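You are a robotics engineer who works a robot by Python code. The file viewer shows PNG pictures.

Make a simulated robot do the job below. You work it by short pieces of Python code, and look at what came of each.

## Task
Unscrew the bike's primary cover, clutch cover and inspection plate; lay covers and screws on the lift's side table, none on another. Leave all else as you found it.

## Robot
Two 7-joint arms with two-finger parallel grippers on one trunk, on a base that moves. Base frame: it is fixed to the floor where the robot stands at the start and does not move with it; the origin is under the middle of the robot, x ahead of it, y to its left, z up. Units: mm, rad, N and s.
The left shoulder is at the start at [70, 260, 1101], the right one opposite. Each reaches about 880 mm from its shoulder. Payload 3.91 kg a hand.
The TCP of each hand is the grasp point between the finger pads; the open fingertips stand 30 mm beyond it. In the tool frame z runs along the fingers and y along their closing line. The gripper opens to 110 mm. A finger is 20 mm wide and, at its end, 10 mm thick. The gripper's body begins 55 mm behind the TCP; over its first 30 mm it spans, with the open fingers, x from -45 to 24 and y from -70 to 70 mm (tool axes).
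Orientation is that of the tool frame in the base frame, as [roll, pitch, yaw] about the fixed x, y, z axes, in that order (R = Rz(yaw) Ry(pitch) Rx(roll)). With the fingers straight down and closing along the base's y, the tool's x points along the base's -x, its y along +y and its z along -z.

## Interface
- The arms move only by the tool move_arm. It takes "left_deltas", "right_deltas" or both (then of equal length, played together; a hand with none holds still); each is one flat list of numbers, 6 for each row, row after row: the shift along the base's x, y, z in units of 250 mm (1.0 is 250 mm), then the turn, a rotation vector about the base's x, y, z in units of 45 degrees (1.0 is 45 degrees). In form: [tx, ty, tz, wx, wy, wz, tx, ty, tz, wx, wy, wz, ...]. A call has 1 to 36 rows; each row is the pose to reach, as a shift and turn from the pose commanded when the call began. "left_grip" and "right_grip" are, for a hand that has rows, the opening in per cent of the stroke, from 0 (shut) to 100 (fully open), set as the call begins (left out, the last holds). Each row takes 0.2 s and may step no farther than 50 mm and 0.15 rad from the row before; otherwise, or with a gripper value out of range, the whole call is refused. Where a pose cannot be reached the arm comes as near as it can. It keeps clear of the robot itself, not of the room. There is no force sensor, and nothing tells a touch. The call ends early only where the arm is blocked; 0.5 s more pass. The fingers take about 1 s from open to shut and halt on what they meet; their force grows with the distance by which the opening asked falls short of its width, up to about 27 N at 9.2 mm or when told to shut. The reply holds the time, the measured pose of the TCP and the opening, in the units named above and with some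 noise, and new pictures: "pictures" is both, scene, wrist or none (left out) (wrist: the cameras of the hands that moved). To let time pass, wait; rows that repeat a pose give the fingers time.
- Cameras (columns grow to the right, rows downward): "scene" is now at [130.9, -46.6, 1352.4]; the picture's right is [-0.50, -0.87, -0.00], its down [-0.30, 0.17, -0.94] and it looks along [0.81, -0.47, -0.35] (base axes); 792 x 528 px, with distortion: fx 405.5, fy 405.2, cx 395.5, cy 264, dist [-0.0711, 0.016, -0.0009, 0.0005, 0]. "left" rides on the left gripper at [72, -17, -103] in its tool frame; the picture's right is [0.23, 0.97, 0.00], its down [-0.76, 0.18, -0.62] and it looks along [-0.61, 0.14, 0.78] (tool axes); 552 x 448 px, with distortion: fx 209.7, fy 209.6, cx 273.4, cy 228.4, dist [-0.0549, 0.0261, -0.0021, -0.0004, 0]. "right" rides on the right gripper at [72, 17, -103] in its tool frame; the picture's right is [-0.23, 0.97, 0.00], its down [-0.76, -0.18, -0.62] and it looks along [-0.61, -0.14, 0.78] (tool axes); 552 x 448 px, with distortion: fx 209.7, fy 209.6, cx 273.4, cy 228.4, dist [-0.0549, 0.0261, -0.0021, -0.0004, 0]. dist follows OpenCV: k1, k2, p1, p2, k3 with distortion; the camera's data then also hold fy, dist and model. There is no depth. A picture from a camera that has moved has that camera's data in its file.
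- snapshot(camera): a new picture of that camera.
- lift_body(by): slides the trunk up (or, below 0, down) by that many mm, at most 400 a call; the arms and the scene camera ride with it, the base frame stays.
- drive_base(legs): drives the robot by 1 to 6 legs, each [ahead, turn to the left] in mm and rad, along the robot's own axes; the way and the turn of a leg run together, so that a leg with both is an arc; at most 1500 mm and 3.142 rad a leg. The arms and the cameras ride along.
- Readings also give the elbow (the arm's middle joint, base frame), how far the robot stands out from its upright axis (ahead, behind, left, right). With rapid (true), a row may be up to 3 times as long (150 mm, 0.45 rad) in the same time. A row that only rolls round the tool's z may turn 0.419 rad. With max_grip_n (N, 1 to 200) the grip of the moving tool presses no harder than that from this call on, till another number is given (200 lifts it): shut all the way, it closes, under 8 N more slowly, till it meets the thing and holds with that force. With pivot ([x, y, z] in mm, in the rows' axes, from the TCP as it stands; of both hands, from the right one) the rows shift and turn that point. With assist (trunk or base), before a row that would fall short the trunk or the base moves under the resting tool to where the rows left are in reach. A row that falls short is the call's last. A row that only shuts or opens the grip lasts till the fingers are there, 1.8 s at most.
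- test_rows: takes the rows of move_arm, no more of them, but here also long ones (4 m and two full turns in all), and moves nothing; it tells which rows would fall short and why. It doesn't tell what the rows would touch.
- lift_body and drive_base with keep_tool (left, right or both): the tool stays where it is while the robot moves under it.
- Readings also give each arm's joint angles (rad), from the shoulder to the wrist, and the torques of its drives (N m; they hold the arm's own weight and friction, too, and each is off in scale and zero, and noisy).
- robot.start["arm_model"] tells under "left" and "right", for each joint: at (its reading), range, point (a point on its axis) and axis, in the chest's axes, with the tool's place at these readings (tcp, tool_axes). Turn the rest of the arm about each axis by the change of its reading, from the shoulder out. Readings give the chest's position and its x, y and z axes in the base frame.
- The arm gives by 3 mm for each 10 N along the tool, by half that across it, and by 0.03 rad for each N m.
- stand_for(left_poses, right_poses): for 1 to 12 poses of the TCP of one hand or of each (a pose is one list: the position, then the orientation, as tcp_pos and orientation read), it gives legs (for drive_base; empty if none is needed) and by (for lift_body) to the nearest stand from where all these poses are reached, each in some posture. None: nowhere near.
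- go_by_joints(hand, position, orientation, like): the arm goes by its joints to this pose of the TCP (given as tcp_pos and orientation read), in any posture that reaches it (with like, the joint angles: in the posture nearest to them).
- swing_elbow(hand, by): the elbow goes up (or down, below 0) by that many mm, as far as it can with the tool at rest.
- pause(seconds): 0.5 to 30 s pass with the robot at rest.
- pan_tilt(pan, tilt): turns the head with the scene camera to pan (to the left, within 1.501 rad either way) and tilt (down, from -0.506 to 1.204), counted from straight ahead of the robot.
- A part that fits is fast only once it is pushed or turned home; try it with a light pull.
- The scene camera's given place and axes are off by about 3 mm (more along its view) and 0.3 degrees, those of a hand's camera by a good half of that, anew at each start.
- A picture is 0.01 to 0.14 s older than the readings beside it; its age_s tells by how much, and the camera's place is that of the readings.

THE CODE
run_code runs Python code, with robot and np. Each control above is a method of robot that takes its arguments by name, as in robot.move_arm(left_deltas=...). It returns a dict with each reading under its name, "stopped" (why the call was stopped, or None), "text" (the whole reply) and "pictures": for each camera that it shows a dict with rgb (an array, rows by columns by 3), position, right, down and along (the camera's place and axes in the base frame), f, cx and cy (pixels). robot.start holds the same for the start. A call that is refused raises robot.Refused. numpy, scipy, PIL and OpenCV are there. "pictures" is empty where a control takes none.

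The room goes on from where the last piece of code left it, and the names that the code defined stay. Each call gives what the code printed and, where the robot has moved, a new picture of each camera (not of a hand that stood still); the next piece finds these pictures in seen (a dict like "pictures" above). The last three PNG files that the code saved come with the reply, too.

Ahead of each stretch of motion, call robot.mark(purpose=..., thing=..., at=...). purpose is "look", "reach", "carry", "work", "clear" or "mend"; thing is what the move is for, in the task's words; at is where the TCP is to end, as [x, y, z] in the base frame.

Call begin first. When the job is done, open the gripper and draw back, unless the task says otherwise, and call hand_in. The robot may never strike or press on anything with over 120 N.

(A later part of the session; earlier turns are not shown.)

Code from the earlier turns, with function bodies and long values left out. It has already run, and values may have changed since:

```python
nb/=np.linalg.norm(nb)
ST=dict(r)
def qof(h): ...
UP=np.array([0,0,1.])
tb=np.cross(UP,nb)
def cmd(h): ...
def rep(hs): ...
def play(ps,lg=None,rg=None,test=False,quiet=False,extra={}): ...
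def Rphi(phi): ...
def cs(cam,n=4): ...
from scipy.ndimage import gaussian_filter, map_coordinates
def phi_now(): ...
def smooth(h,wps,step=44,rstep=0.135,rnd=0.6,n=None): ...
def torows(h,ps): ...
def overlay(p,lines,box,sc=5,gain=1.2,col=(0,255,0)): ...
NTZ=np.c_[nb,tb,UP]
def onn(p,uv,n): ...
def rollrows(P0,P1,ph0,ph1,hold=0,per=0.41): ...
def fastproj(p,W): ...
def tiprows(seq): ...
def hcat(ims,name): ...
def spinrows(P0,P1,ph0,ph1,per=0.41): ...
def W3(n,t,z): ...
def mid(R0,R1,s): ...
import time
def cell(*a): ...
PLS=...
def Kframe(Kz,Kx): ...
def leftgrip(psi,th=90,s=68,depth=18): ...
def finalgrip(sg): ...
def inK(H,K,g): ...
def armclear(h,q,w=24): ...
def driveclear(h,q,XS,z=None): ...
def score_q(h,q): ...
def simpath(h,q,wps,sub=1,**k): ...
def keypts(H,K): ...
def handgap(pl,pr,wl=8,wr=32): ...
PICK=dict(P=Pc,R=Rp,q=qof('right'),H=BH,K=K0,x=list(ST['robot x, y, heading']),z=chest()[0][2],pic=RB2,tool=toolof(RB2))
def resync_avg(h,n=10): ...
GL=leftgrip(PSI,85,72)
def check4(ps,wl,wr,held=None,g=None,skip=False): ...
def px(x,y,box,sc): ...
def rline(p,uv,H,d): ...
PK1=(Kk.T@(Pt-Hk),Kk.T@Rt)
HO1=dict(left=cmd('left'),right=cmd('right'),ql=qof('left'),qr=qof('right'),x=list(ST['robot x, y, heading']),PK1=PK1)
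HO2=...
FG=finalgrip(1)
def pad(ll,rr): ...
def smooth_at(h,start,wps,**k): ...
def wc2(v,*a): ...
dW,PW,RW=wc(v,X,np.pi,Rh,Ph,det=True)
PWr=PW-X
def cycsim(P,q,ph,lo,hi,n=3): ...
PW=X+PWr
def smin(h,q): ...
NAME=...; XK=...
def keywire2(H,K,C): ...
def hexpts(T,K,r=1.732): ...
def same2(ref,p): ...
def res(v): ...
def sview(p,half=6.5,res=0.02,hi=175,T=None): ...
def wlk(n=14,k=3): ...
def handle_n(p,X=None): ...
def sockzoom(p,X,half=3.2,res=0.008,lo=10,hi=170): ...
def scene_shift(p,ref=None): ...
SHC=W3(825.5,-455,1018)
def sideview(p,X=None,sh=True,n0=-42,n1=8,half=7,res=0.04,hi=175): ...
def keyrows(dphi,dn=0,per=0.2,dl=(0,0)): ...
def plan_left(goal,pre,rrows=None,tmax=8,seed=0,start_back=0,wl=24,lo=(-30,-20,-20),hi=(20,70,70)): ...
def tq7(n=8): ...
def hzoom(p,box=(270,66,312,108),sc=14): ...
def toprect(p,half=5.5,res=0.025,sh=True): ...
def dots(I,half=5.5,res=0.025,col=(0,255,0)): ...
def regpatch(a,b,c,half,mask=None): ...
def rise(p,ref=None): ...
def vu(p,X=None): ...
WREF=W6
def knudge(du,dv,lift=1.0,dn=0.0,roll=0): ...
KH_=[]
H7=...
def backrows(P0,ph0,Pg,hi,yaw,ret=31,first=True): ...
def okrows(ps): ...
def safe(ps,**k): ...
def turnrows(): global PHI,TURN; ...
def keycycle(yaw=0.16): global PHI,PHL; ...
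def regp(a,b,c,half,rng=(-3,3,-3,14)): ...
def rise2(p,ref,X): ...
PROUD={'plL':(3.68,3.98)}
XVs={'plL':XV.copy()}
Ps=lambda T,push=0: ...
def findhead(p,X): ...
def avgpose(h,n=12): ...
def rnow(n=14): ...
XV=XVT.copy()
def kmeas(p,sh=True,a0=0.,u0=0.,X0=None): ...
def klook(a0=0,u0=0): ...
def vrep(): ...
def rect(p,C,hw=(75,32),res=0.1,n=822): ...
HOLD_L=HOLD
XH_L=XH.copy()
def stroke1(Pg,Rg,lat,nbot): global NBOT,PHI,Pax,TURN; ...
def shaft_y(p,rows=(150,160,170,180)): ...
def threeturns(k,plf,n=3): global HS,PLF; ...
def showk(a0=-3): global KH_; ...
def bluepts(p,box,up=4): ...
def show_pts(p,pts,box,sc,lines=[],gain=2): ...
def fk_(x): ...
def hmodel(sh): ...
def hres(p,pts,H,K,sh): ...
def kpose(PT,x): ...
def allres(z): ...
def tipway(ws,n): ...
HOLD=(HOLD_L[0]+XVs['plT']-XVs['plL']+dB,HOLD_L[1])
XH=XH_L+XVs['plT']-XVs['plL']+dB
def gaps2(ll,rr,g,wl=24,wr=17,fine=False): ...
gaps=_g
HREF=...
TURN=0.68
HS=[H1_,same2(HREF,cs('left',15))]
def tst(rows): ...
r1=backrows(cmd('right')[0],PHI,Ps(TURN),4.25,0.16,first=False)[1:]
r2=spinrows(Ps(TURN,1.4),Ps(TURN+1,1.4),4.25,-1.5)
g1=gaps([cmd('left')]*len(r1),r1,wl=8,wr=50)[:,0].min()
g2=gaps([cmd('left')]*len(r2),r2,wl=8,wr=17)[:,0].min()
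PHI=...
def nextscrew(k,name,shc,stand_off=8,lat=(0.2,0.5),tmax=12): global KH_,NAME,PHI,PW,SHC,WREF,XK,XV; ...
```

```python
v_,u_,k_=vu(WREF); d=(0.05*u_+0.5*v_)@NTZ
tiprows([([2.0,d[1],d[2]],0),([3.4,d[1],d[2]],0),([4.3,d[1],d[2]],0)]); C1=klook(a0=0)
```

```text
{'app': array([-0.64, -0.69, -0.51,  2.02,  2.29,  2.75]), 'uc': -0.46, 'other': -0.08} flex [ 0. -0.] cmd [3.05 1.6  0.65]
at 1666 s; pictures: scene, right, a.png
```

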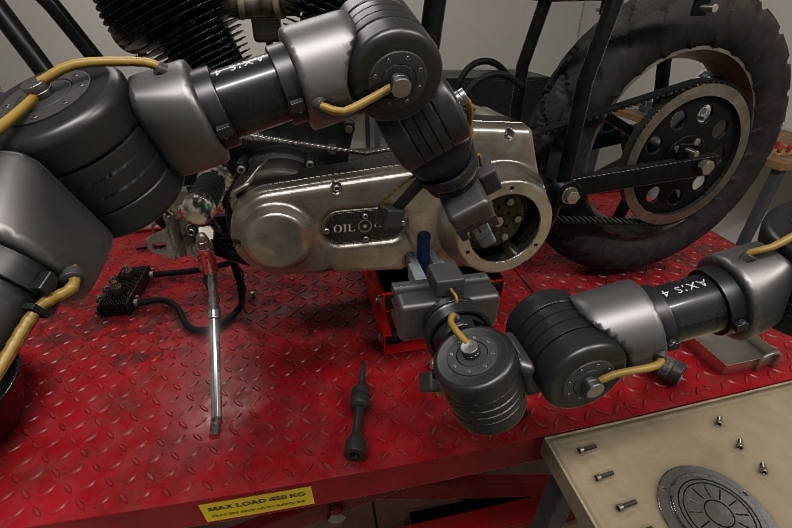

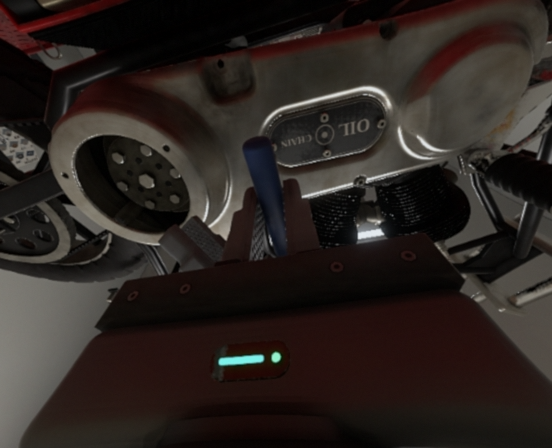

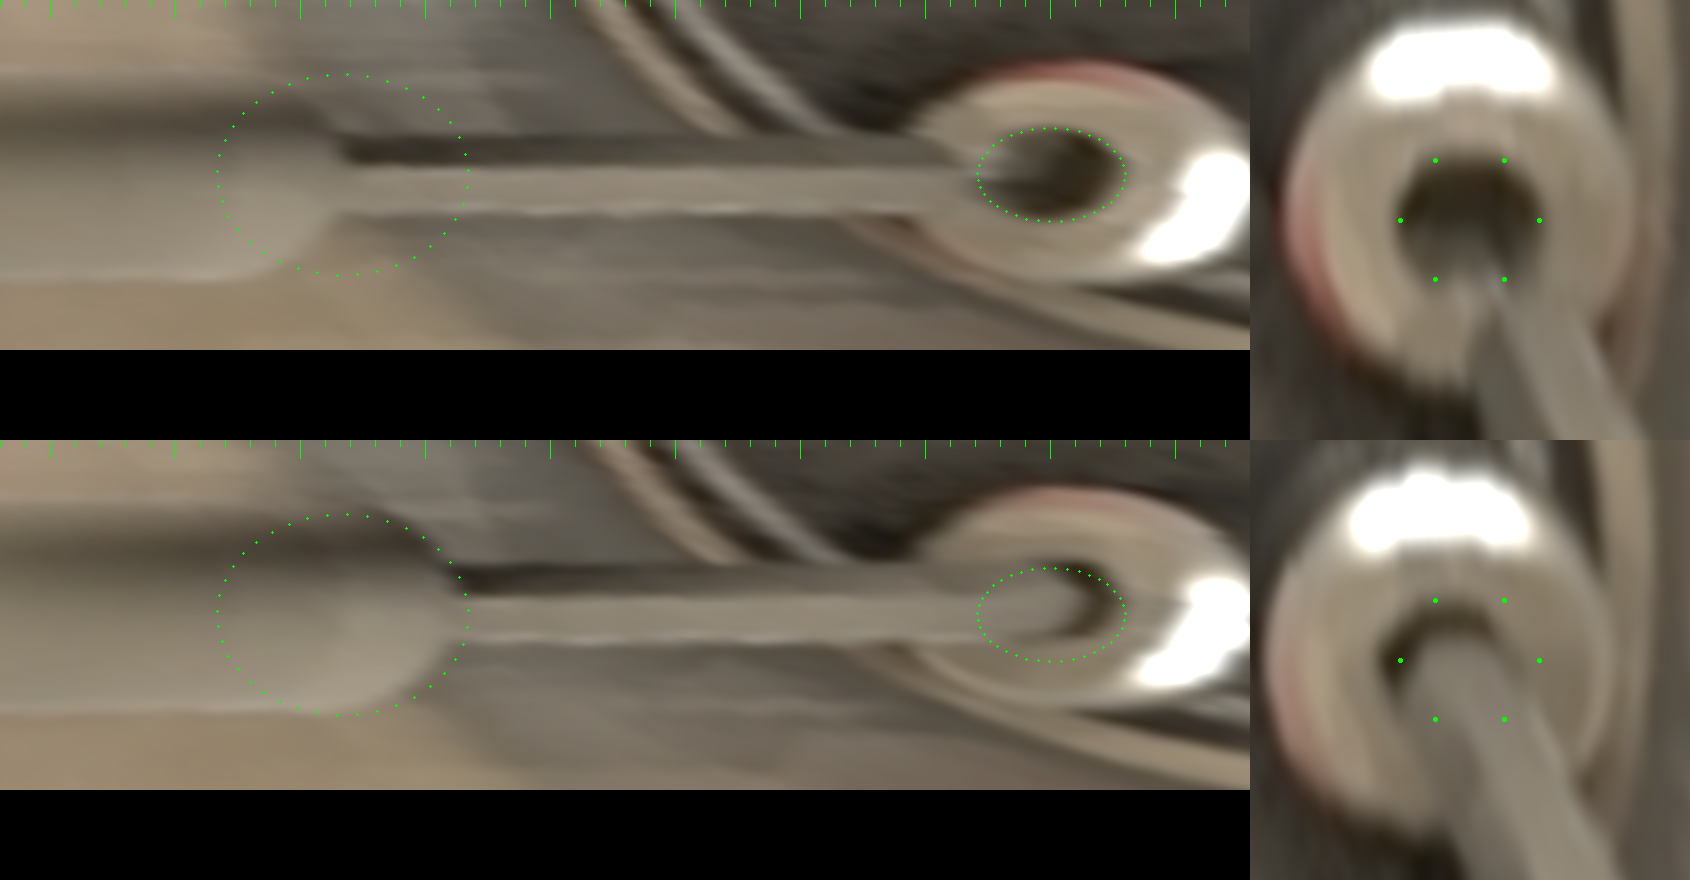

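```python
for shc in((-536,1022),(-548,1030),(-545,1026),(-542,1014),(-548,1022)):
    SHC=W3(825.5,*shc); print(shc,fastproj(WREF,SHC[None])[0].round(),scene_shift(C1).round(2))
from scipy.optimize import minimize
def scene_shift(p,ref=None):
    ref=WREF if ref is None else ref; g_=np.arange(-9,9,0.2); A,B=np.meshgrid(-g_,-g_); C0=SHC+A[...,None]*tb+B[...,None]*UP
    G={id(q):np.asarray(q['rgb'],np.float64).mean(-1) for q in(p,ref)}; f=lambda q,d:map_coordinates(G[id(q)],fastproj(q,C0+d[0]*tb+d[1]*UP)[...,::-1].transpose(2,0,1),order=1); a=f(ref,(0,0)); a=(a-a.mean())/a.std()
    def e(d): b=f(p,d); return np.sqrt(((b-b.mean())/b.std()-a)**2+0.05).mean()
    return minimize(e,[0,0],method='Nelder-Mead',options=dict(xatol=0.01,initial_simplex=np.array([[0,0],[.5,0],[0,.5]]))).x
for shc in((-536,1022),(-548,1030),(-545,1026),(-542,1014),(-548,1022)):
    SHC=W3(825.5,*shc); print(shc,scene_shift(C1).round(2))
SHC=W3(825.5,-548,1026); KH_=KH_[:1]; C1=klook()
```

```text
(-536, 1022) [573.  -5.] [ 0. -0.]
(-548, 1030) [526.  56.] [ 0.26 -0.63]
(-545, 1026) [533.  40.] [ 0.22 -0.67]
(-542, 1014) [529.   9.] [ 0.06 -0.02]
(-548, 1022) [515.  43.] [ 0.53 -0.29]
(-536, 1022) [ 0. -0.]
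(-548, 1030) [ 0.28 -0.58]
(-545, 1026) [ 0.33 -0.53]
(-542, 1014) [ 0.4  -0.19]
(-548, 1022) [ 0.53 -0.29]
{'app': array([-0.4 , -0.43, -0.23,  2.4 ,  2.65,  3.13]), 'uc': 0.12, 'other': 0.48} flex [ 0.42 -0.43] cmd [3.05 1.6  0.65]
at 1666 s; pictures: a.png
```

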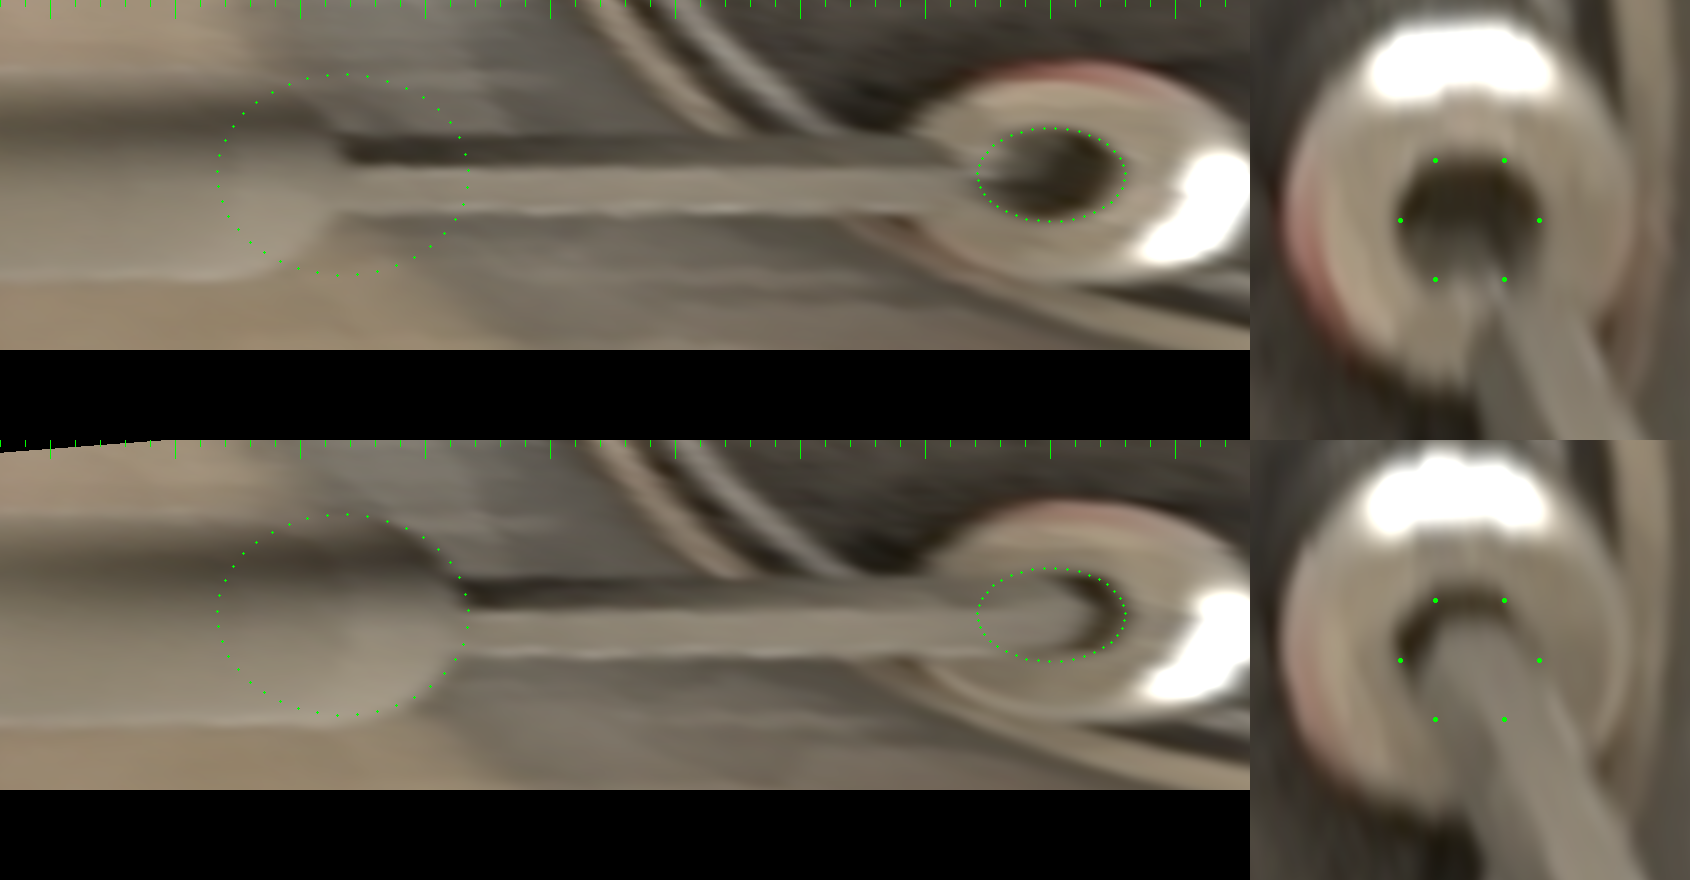

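```python
SHC=W3(825.5,-548,1022); C2=knudge(-0.15,0.45,lift=1.4,dn=0.8)
```

```text
{'app': array([1.12, 1.21, 1.15, 2.14, 2.03, 2.39]), 'uc': -0.38, 'other': 0.0} flex [ 0.42 -0.23] cmd [3.85 1.92 1.  ]
at 1667 s; pictures: scene, right, a.png
```

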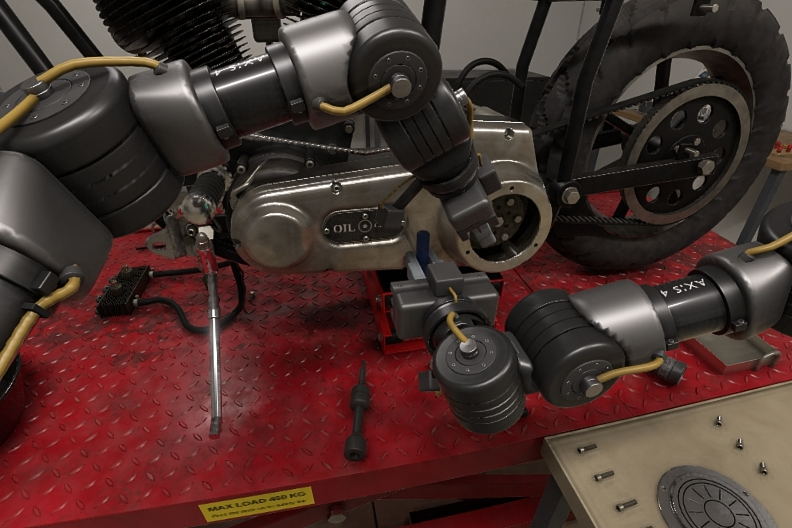

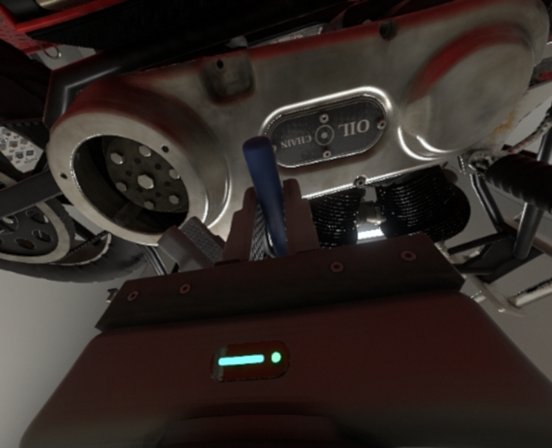

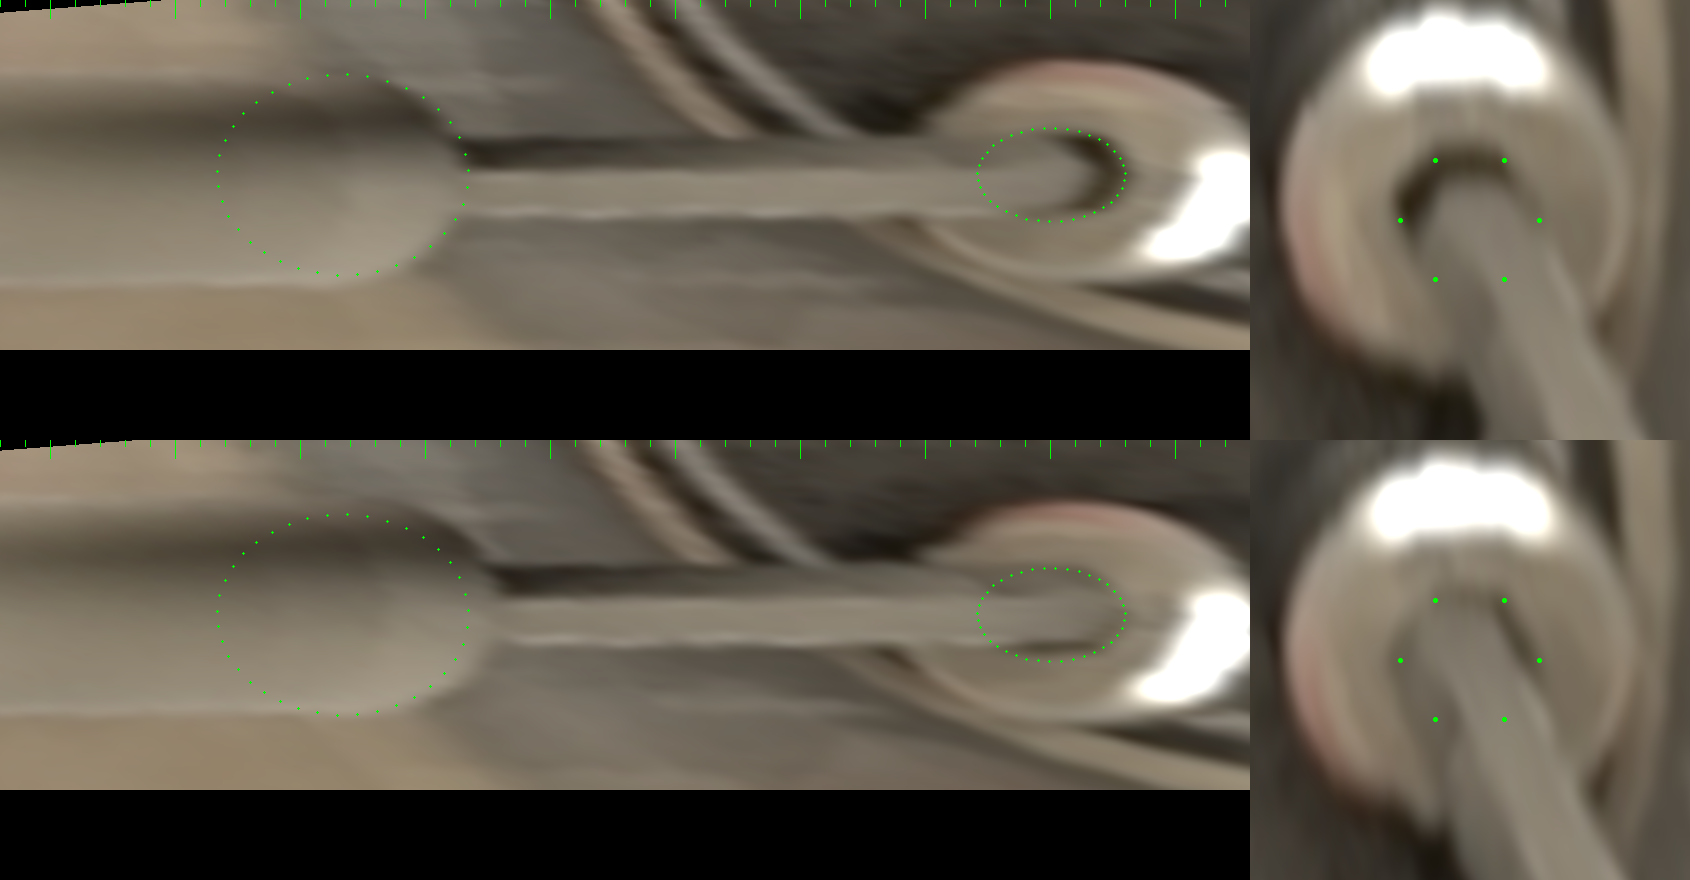

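```python
tiprows([([0.8,0,0],0),([1.6,0,0],0)]); C3=klook(a0=1)
```

```text
{'app': array([ 2.36,  2.49,  2.23,  3.58, -3.11,  1.51]), 'uc': -0.12, 'other': 0.26} flex [ 0.62 -0.26] cmd [5.45 1.92 1.  ]
at 1668 s; pictures: scene, right, a.png
```

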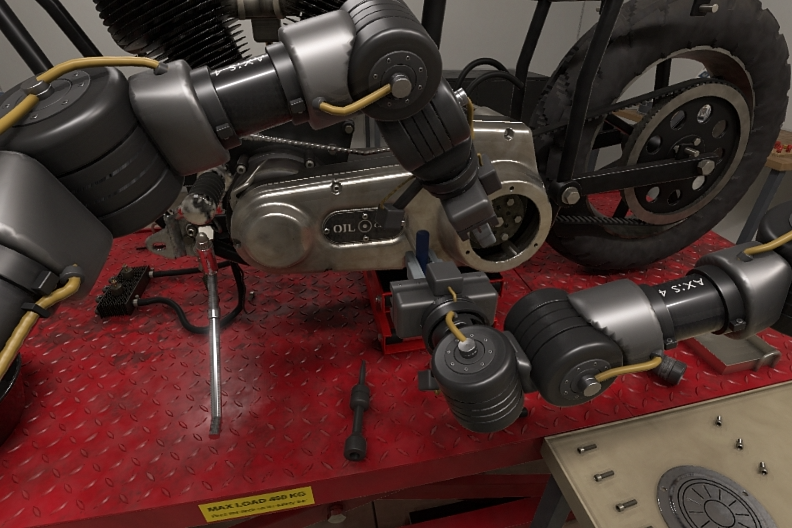

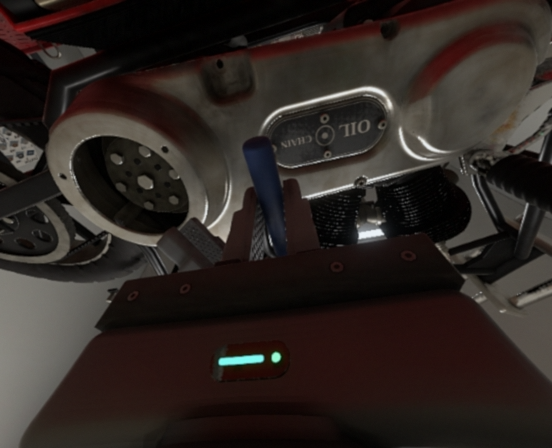

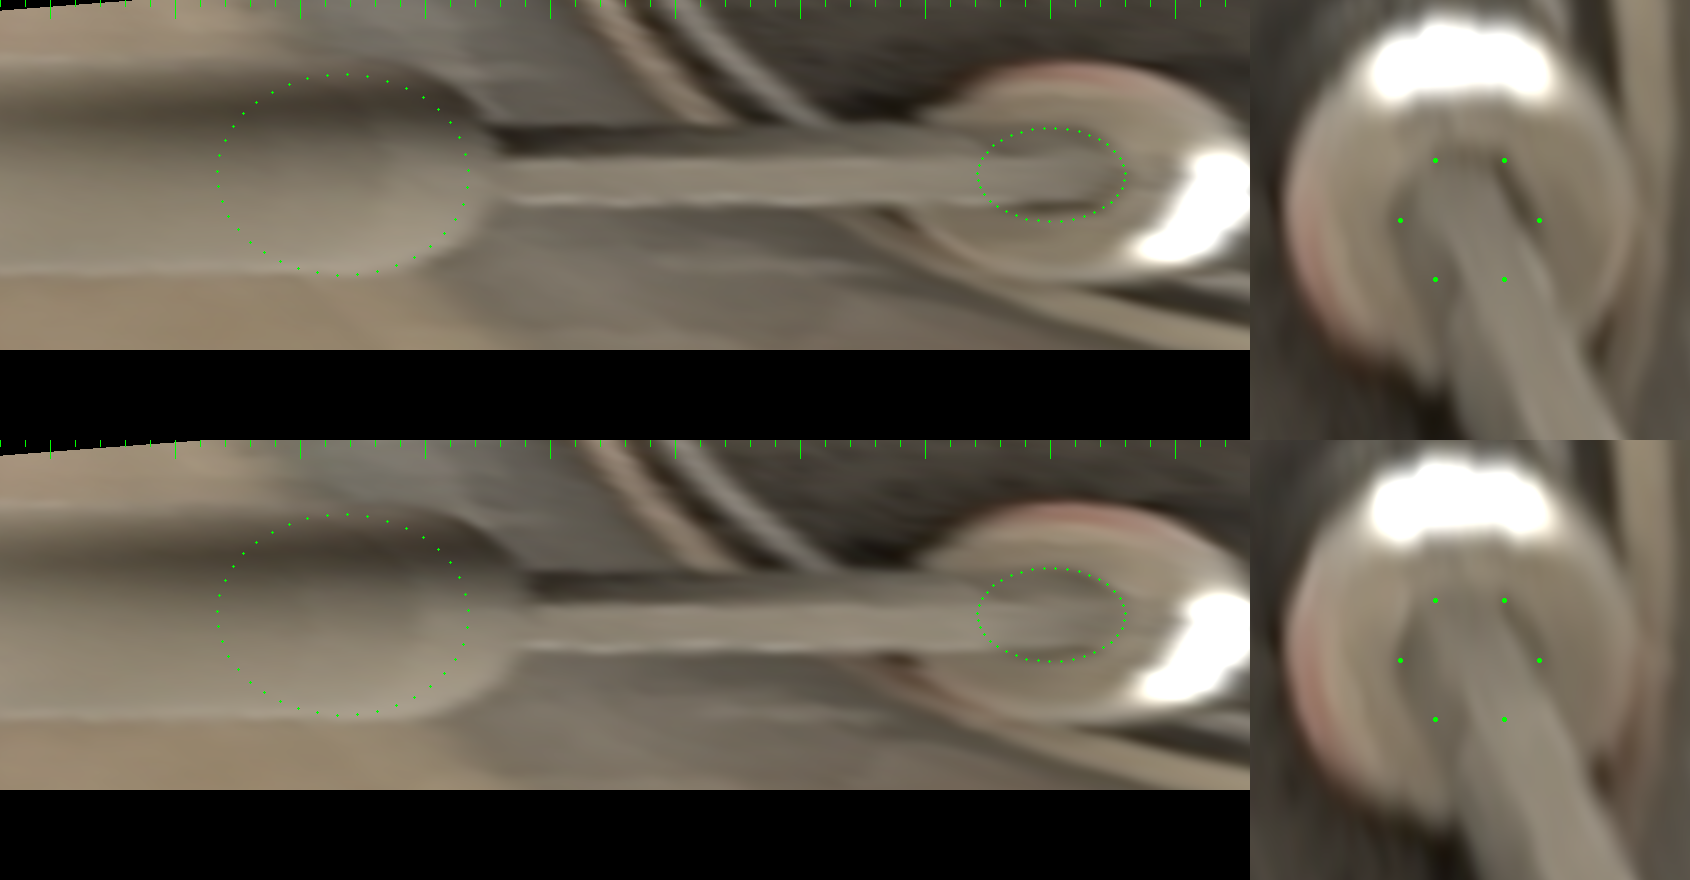

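```python
dB=PLS['plR']+NTZ@[0,0.4,-0.1]-PLS['plT']; HOLD=(HOLD_L[0]+XVs['plT']-XVs['plL']+dB,HOLD_L[1]); XH=XH_L+XVs['plT']-XVs['plL']+dB
PH_LO=-1.3
if stroke1(*HOLD,(1.2,0.3),6.2):
    HREF=cs('left',20); print(ST['right_joint torques']); print(fastproj(HREF,np.array([XH,W3(825.5,-525,1012)])))
    hcat([hzoom(HREF),overlay(H7,[],(225,130,325,270),4,gain=1.8),overlay(HREF,[],(225,130,325,270),4,gain=1.8)],'a.png')
```

```text
gaps [17. 12. 12.  1.] rows 13
13 11.749937049775099 [ 9.709  7.01   9.154 -1.4  ] 27
rows 27 {'arms': 3.0, 'envL': 10.0, 'envR': 66.0, 'forearms': 74.0, 'furn': 202.0, 'mgL': 0.28, 'mgR': 0.34} qL [ 2.09  0.23 -1.78  1.51 -1.    0.13  0.18] qR [ 1.39  0.26 -1.26  2.12 -1.13 -1.59 -2.06]
   hand-hand, arm-arm, key-hand, key-env [ 10.  33.   7. -13.] at [ 0 19 12 15]
left t 1673.9 pos [ 800.1 -468.4 1026.5] err [ 0.8 -0.4 -0.3] rot err [ 0.002 -0.004  0.003] w 24.4 q [ 2.09  0.22 -1.78  1.5  -1.    0.13  0.18]
right t 1673.9 pos [ 743.1 -481.3 1011.4] err [-0.6 -1.2 -1.1] rot err [-0.001 -0.001  0.006] w 15.9 q [ 1.4   0.26 -1.27  2.12 -1.15 -1.58 -2.03]
[23.38, 0.7, 7.92, -1.13, 0.94, -1.23, 0.11]
[[289.377  94.688]
 [253.982  68.013]]
at 1674 s; pictures: scene, right, left, a.png
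```

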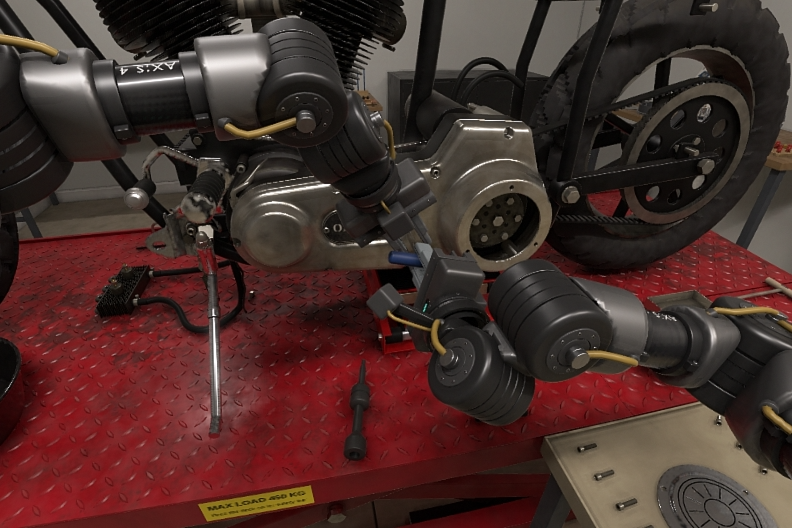

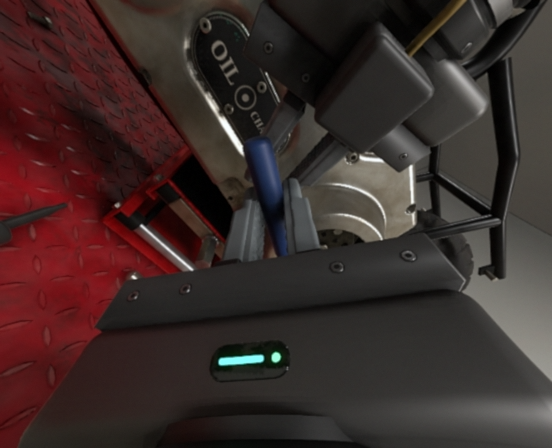

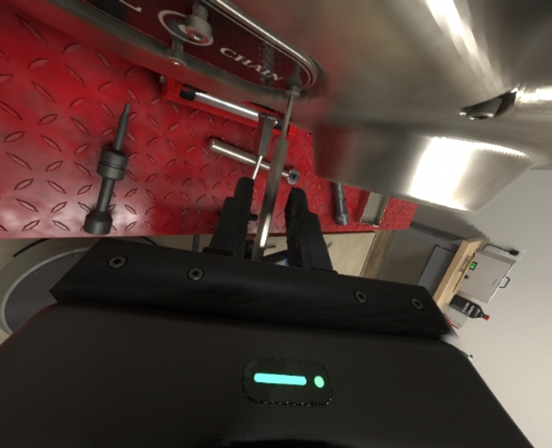

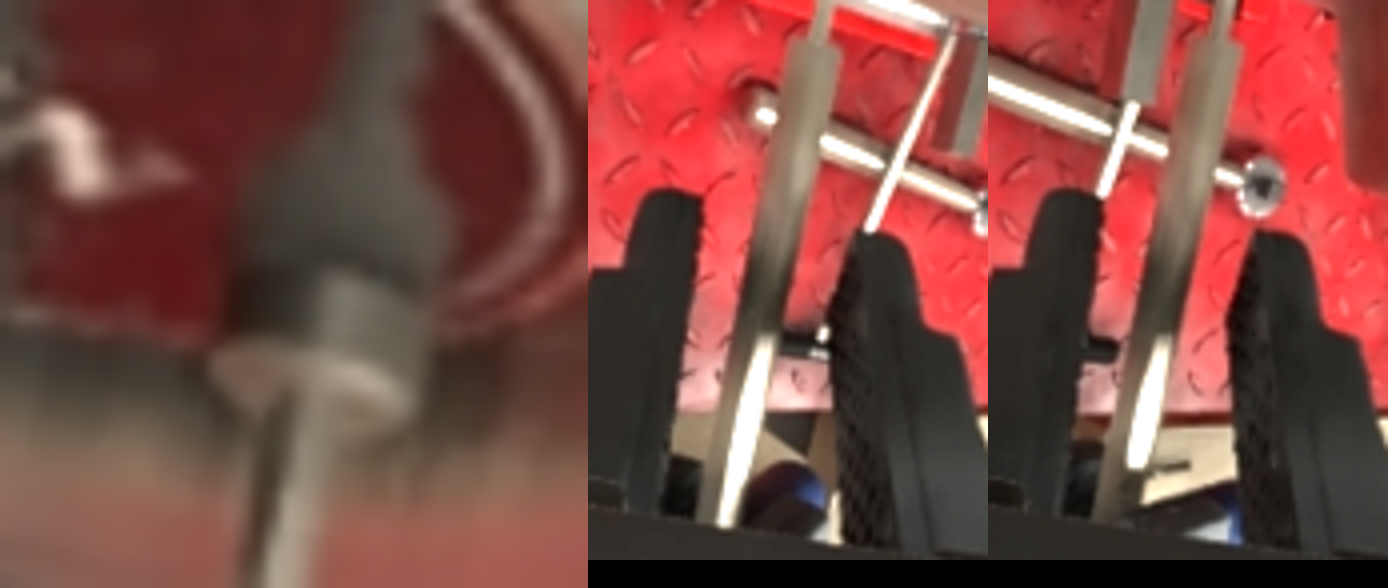

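```python
XH=onn(HREF,(291.4,93.4),822) if False else XH+np.array(HREF['right'])*1.2-np.array(HREF['down'])*0.7; print(fastproj(HREF,XH[None]))
for hi in(4.45,4.35,4.25):
    r1=backrows(cmd('right')[0],PHI,Ps(TURN),hi,0.16); a=tst(r1); print(hi,a,gaps([cmd('left')]*len(r1),r1,wl=8,wr=44)[:,0].min().round())
    if a=='ok': break
if a=='ok' and hi>4.3:
    PH_HI=hi; PH_LO=-1.3 if hi>4.4 else -1.4
    print(threeturns('plR',(-524,1012))); hcat([hzoom(p,sc=11) for p in HS],'a.png')
```

```text
[[291.416  93.53 ]]
4.45  row 18, 19, 20 (row 18: joint 3, 7 at its end (1 is at the shoulder); short by 2.0 mm and 0.349 rad;  10.0
4.35  row 17, 18, 19 (row 17: joint 3, 7 at its end (1 is at the shoulder); short by 2.0 mm and 0.175 rad;  10.0
4.25  row 17, 18, 19 (row 17: joint 3, 7 at its end (1 is at the shoulder); short by 2.0 mm and 0.07 rad; a 10.0
at 1674 s; pictures: scene
```

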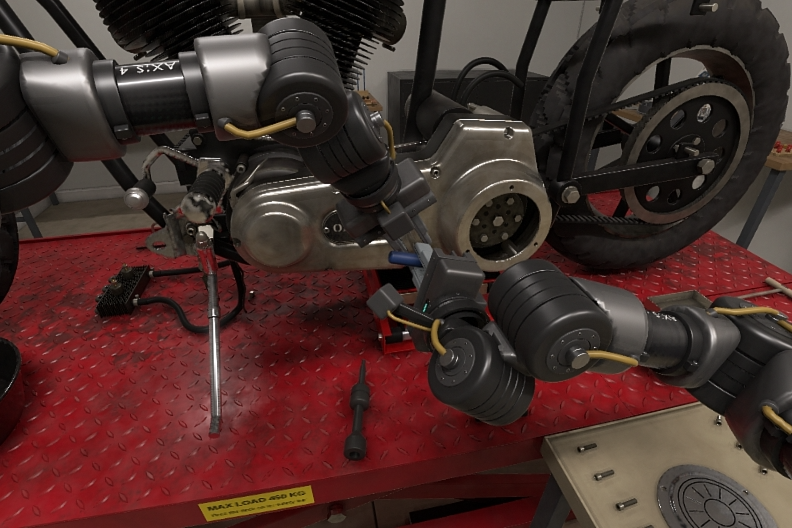

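```python
P0=cmd('right')[0]; r0=[(P0,Rphi(-1.6))]; r1=backrows(P0,-1.6,Ps(TURN+0.05),4.14,0.16); r2=spinrows(Ps(TURN,1.4),Ps(TURN+1,1.4),4.14,-1.6)
a=tst(r0+r1+r2[:35-len(r1)]); g=gaps([cmd('left')]*len(r1),r1,wl=8,wr=44)[:,0].min(); print(a,g)
if a=='ok' and g>6:
    robot.mark(purpose='work',thing='unscrew '+NAME,at=[float(v) for v in Ps(TURN+3)])
    if safe({'right':r0}):
        PHI=PH_LO=-1.6; PH_HI=4.14; TURN+=0.05
        print(threeturns('plR',(-524,1012))); hcat([hzoom(p,sc=11) for p in HS],'a.png')
```

```text
row 20, 21 (row 20: joint 3, 7 at its end (1 is at the shoulder); short by 3.0 mm and 0.332 rad; anot 8.036816835581421
at 1674 s; pictures: scene
```

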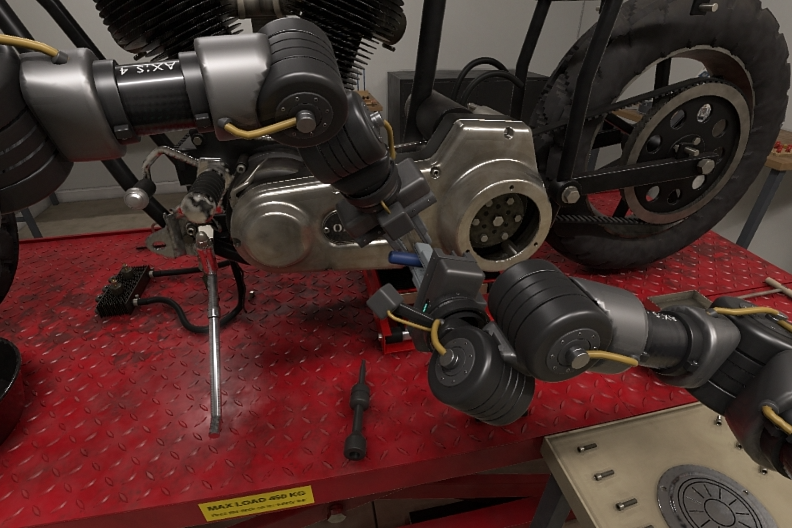

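```python
print(qof('right'), PHI)
for yaw in(0.05,0.1,0.16,0.24):
  for hi in(4.3,4.15,4.0):
    r1=backrows(P0,-1.3,Ps(TURN),hi,yaw); print(yaw,hi,tst(r1+spinrows(Ps(TURN,1.4),Ps(TURN+1,1.4),hi,-1.7)[:36-len(r1)]))
```

```text
[ 1.401  0.265 -1.269  2.122 -1.147 -1.58  -2.03 ] -1.3
0.05 4.3 ok
0.05 4.15 ok
0.05 4.0 ok
0.1 4.3  row 18 (row 18: joint 3, 7 at its end (1 is at the shoulder); short by 2.0 mm and 0.105 rad; another 
0.1 4.15 ok
0.1 4.0 ok
0.16 4.3  row 17, 18, 19 (row 17: joint 3, 7 at its end (1 is at the shoulder); short by 2.0 mm and 0.105 rad; 
0.16 4.15  row 18, 19 (row 18: joint 3, 7 at its end (1 is at the shoulder); short by 2.0 mm and 0.436 rad; anot
0.16 4.0  row 17 (row 17: joint 3, 7 at its end (1 is at the shoulder); short by 2.0 mm and 0.227 rad; another 
0.24 4.3  row 14, 15, 16, 17, 18, 19 (row 14: joint 3, 7 at its end (1 is at the shoulder); short by 2.0 mm and
0.24 4.15  row 15, 16, 17, 18, 19 (row 15: joint 3, 7 at its end (1 is at the shoulder); short by 2.0 mm and 0.3
0.24 4.0  row 14, 15, 16, 17, 18 (row 14: joint 3, 7 at its end (1 is at the shoulder); short by 2.0 mm and 0.2
at 1674 s; pictures: scene
```

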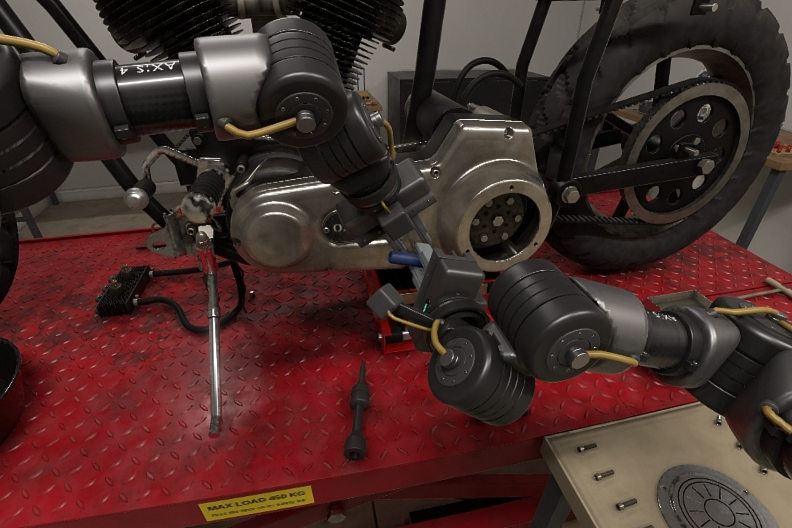

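```python
PH_HI=4.3; PH_LO=-1.45; YAW=0.04
_kc=keycycle
def keycycle(yaw=None): return _kc(YAW)
r1=backrows(P0,-1.3,Ps(TURN),4.3,YAW); g=gaps([cmd('left')]*len(r1),r1,wl=8,wr=44)[:,0].min(); print(g)
if g>6: print(threeturns('plR',(-524,1012))); hcat([hzoom(p,sc=11) for p in HS],'a.png')
```

```text
9.821069504926063
left w 8.1
(0.07, np.float64(0.99), np.float64(0.99))
turns 1.71 err [ 0.1 -2.3 -0.4] w 16.0 8.2 q [ 1.52  0.32 -1.47  2.14 -0.79 -1.56 -2.33]
rise (1.08, np.float64(0.99), np.float64(0.98)) expected 1.06
turns 2.71 err [ 0.2 -2.6 -1. ] w 16.0 8.3 q [ 1.52  0.32 -1.48  2.15 -0.73 -1.56 -2.38]
rise (2.21, np.float64(0.99), np.float64(0.97)) expected 2.12
turns 3.71 err [ 0.4 -2.2 -1.9] w 15.8 8.1 q [ 1.52  0.32 -1.49  2.15 -0.71 -1.57 -2.39]
rise (3.13, np.float64(0.99), np.float64(0.95)) expected 3.17
True
at 1710 s; pictures: scene, right, left, a.png
```

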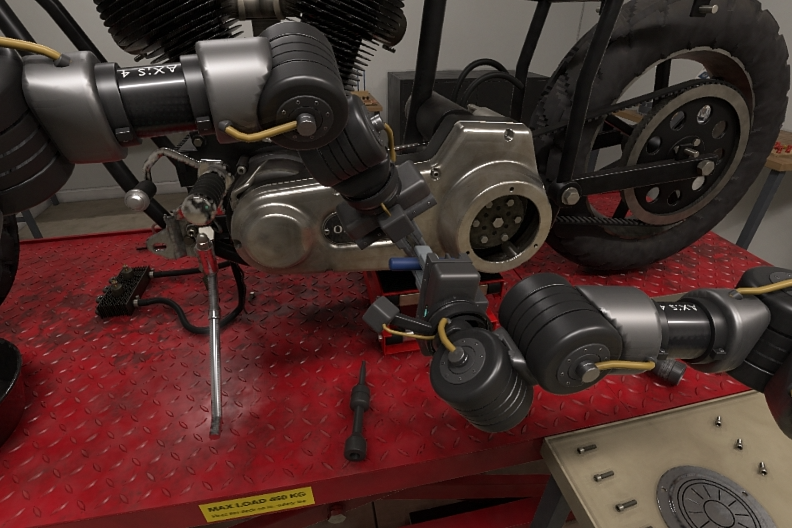

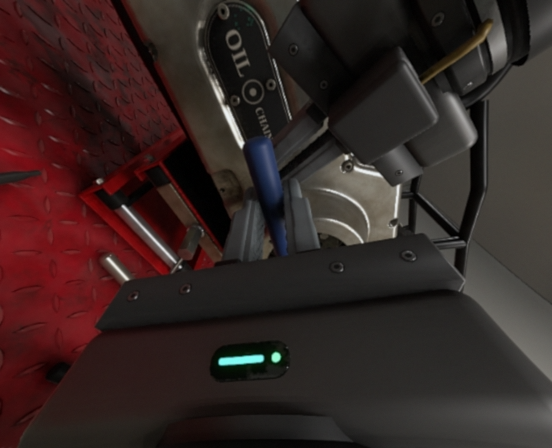

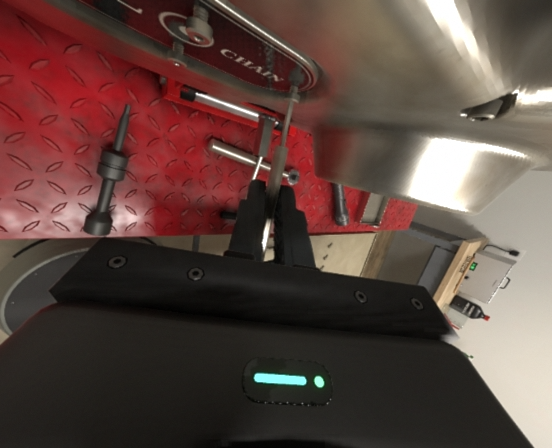

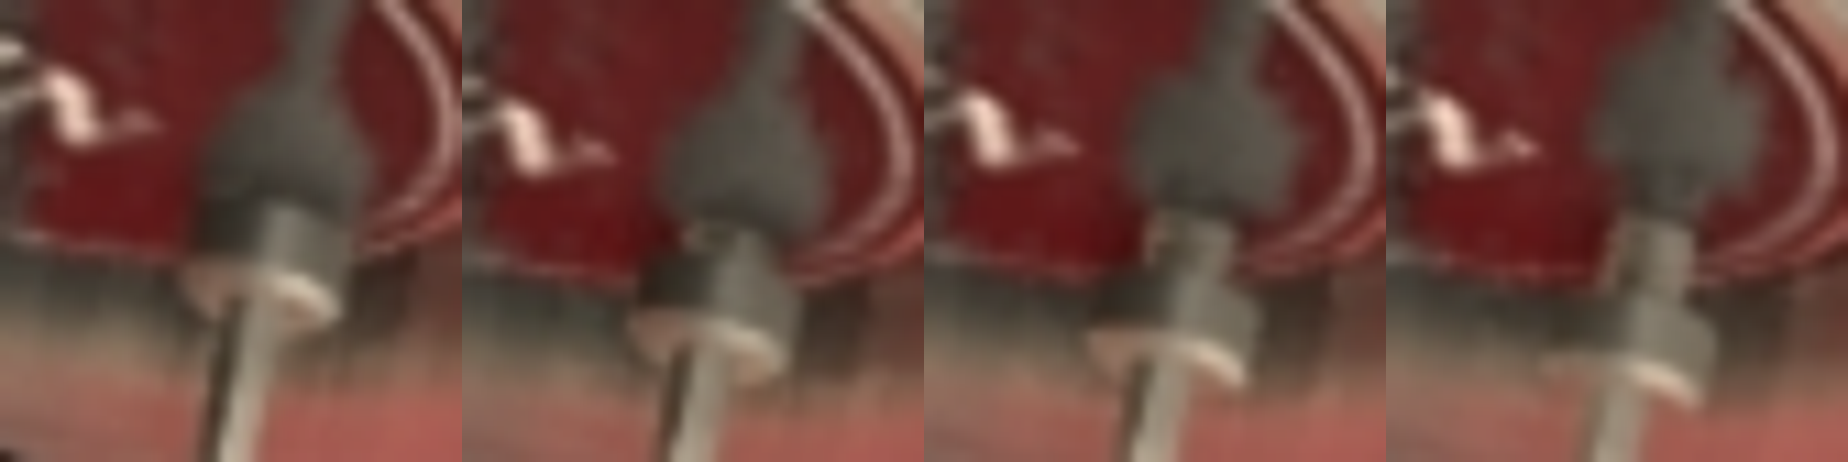

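```python
import io, contextlib
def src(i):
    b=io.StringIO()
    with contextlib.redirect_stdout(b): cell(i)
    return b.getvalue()
def findcells(s,lo=400,hi=620):
    o=[]
    for i in range(lo,hi):
        try:
            if s in src(i): o.append(i)
        except Exception: pass
    return o
print(findcells('HO1='),findcells('HO2='),findcells('PICK='),findcells('GL='),findcells('PK1='))
print(HO1,HO2,GL,PK1,PICK)
```

```text
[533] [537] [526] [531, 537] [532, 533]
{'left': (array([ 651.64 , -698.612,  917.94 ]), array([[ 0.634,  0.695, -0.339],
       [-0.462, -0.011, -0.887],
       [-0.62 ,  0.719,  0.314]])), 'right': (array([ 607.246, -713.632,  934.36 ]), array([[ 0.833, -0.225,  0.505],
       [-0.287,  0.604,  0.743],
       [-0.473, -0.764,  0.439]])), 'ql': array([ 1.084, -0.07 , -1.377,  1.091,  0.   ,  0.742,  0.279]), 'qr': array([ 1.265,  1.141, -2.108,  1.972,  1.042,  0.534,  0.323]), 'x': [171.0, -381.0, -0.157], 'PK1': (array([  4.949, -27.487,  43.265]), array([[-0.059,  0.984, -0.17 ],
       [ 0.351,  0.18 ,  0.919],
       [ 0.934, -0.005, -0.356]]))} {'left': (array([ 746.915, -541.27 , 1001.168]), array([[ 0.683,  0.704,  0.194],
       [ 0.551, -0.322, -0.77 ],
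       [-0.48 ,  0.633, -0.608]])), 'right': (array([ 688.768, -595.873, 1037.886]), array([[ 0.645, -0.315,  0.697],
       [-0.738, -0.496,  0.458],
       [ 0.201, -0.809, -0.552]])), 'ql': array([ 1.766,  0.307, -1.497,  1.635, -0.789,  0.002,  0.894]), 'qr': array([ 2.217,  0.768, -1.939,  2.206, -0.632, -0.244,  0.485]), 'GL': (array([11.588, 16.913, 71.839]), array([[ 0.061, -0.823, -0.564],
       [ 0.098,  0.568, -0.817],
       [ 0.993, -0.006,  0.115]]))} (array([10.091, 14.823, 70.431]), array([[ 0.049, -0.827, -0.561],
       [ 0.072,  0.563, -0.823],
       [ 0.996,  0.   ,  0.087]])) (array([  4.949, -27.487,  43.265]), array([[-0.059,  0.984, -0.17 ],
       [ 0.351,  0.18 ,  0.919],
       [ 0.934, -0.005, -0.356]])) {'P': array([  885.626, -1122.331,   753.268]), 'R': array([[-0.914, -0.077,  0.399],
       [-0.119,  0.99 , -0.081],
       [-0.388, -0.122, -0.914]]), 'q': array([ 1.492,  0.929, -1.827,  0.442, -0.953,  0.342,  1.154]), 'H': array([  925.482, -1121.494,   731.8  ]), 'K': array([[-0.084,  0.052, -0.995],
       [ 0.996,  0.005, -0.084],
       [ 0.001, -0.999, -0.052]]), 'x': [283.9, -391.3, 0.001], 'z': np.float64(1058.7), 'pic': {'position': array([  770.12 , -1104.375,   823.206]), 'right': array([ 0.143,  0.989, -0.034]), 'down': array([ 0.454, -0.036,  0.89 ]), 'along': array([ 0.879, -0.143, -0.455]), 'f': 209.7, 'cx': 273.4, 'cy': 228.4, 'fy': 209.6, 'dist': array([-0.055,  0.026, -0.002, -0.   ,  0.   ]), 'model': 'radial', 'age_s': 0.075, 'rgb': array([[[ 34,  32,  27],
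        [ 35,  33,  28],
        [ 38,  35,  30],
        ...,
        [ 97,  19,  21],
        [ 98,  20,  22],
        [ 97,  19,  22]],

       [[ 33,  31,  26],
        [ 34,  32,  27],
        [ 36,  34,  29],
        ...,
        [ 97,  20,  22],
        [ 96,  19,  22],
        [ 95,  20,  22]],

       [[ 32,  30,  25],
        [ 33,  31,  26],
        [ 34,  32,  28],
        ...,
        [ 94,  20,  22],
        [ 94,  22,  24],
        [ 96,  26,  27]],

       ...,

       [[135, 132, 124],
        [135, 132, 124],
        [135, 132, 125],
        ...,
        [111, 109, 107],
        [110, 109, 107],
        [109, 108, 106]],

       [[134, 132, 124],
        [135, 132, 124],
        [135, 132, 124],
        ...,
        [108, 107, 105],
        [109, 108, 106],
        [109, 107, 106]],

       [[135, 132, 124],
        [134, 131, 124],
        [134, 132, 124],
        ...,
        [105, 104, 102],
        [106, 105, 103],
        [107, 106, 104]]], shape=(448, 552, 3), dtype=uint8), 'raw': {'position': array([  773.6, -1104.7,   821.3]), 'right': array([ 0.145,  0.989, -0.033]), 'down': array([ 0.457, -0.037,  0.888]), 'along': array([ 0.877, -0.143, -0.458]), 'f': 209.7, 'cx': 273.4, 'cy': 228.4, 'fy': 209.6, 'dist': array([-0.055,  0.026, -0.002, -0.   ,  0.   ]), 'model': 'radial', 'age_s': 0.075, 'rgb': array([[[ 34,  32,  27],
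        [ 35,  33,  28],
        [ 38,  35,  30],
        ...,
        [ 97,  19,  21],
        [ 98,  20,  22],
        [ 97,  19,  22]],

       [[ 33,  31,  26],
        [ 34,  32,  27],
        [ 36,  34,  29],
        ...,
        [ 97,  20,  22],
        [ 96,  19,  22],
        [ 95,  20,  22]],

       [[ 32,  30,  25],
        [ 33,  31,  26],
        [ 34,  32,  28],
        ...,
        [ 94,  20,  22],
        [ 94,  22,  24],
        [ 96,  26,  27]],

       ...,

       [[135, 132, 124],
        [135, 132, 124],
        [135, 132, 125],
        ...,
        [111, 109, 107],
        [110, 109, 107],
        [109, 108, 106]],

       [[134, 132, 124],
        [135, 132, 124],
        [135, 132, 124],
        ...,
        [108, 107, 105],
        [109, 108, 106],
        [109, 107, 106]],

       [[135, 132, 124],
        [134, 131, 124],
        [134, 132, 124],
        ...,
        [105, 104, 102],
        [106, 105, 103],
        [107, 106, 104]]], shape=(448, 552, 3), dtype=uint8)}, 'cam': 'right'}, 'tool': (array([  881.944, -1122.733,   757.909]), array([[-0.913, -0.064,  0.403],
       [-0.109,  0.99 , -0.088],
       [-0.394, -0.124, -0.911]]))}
at 1710 s; pictures: none, as the robot has not moved
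```

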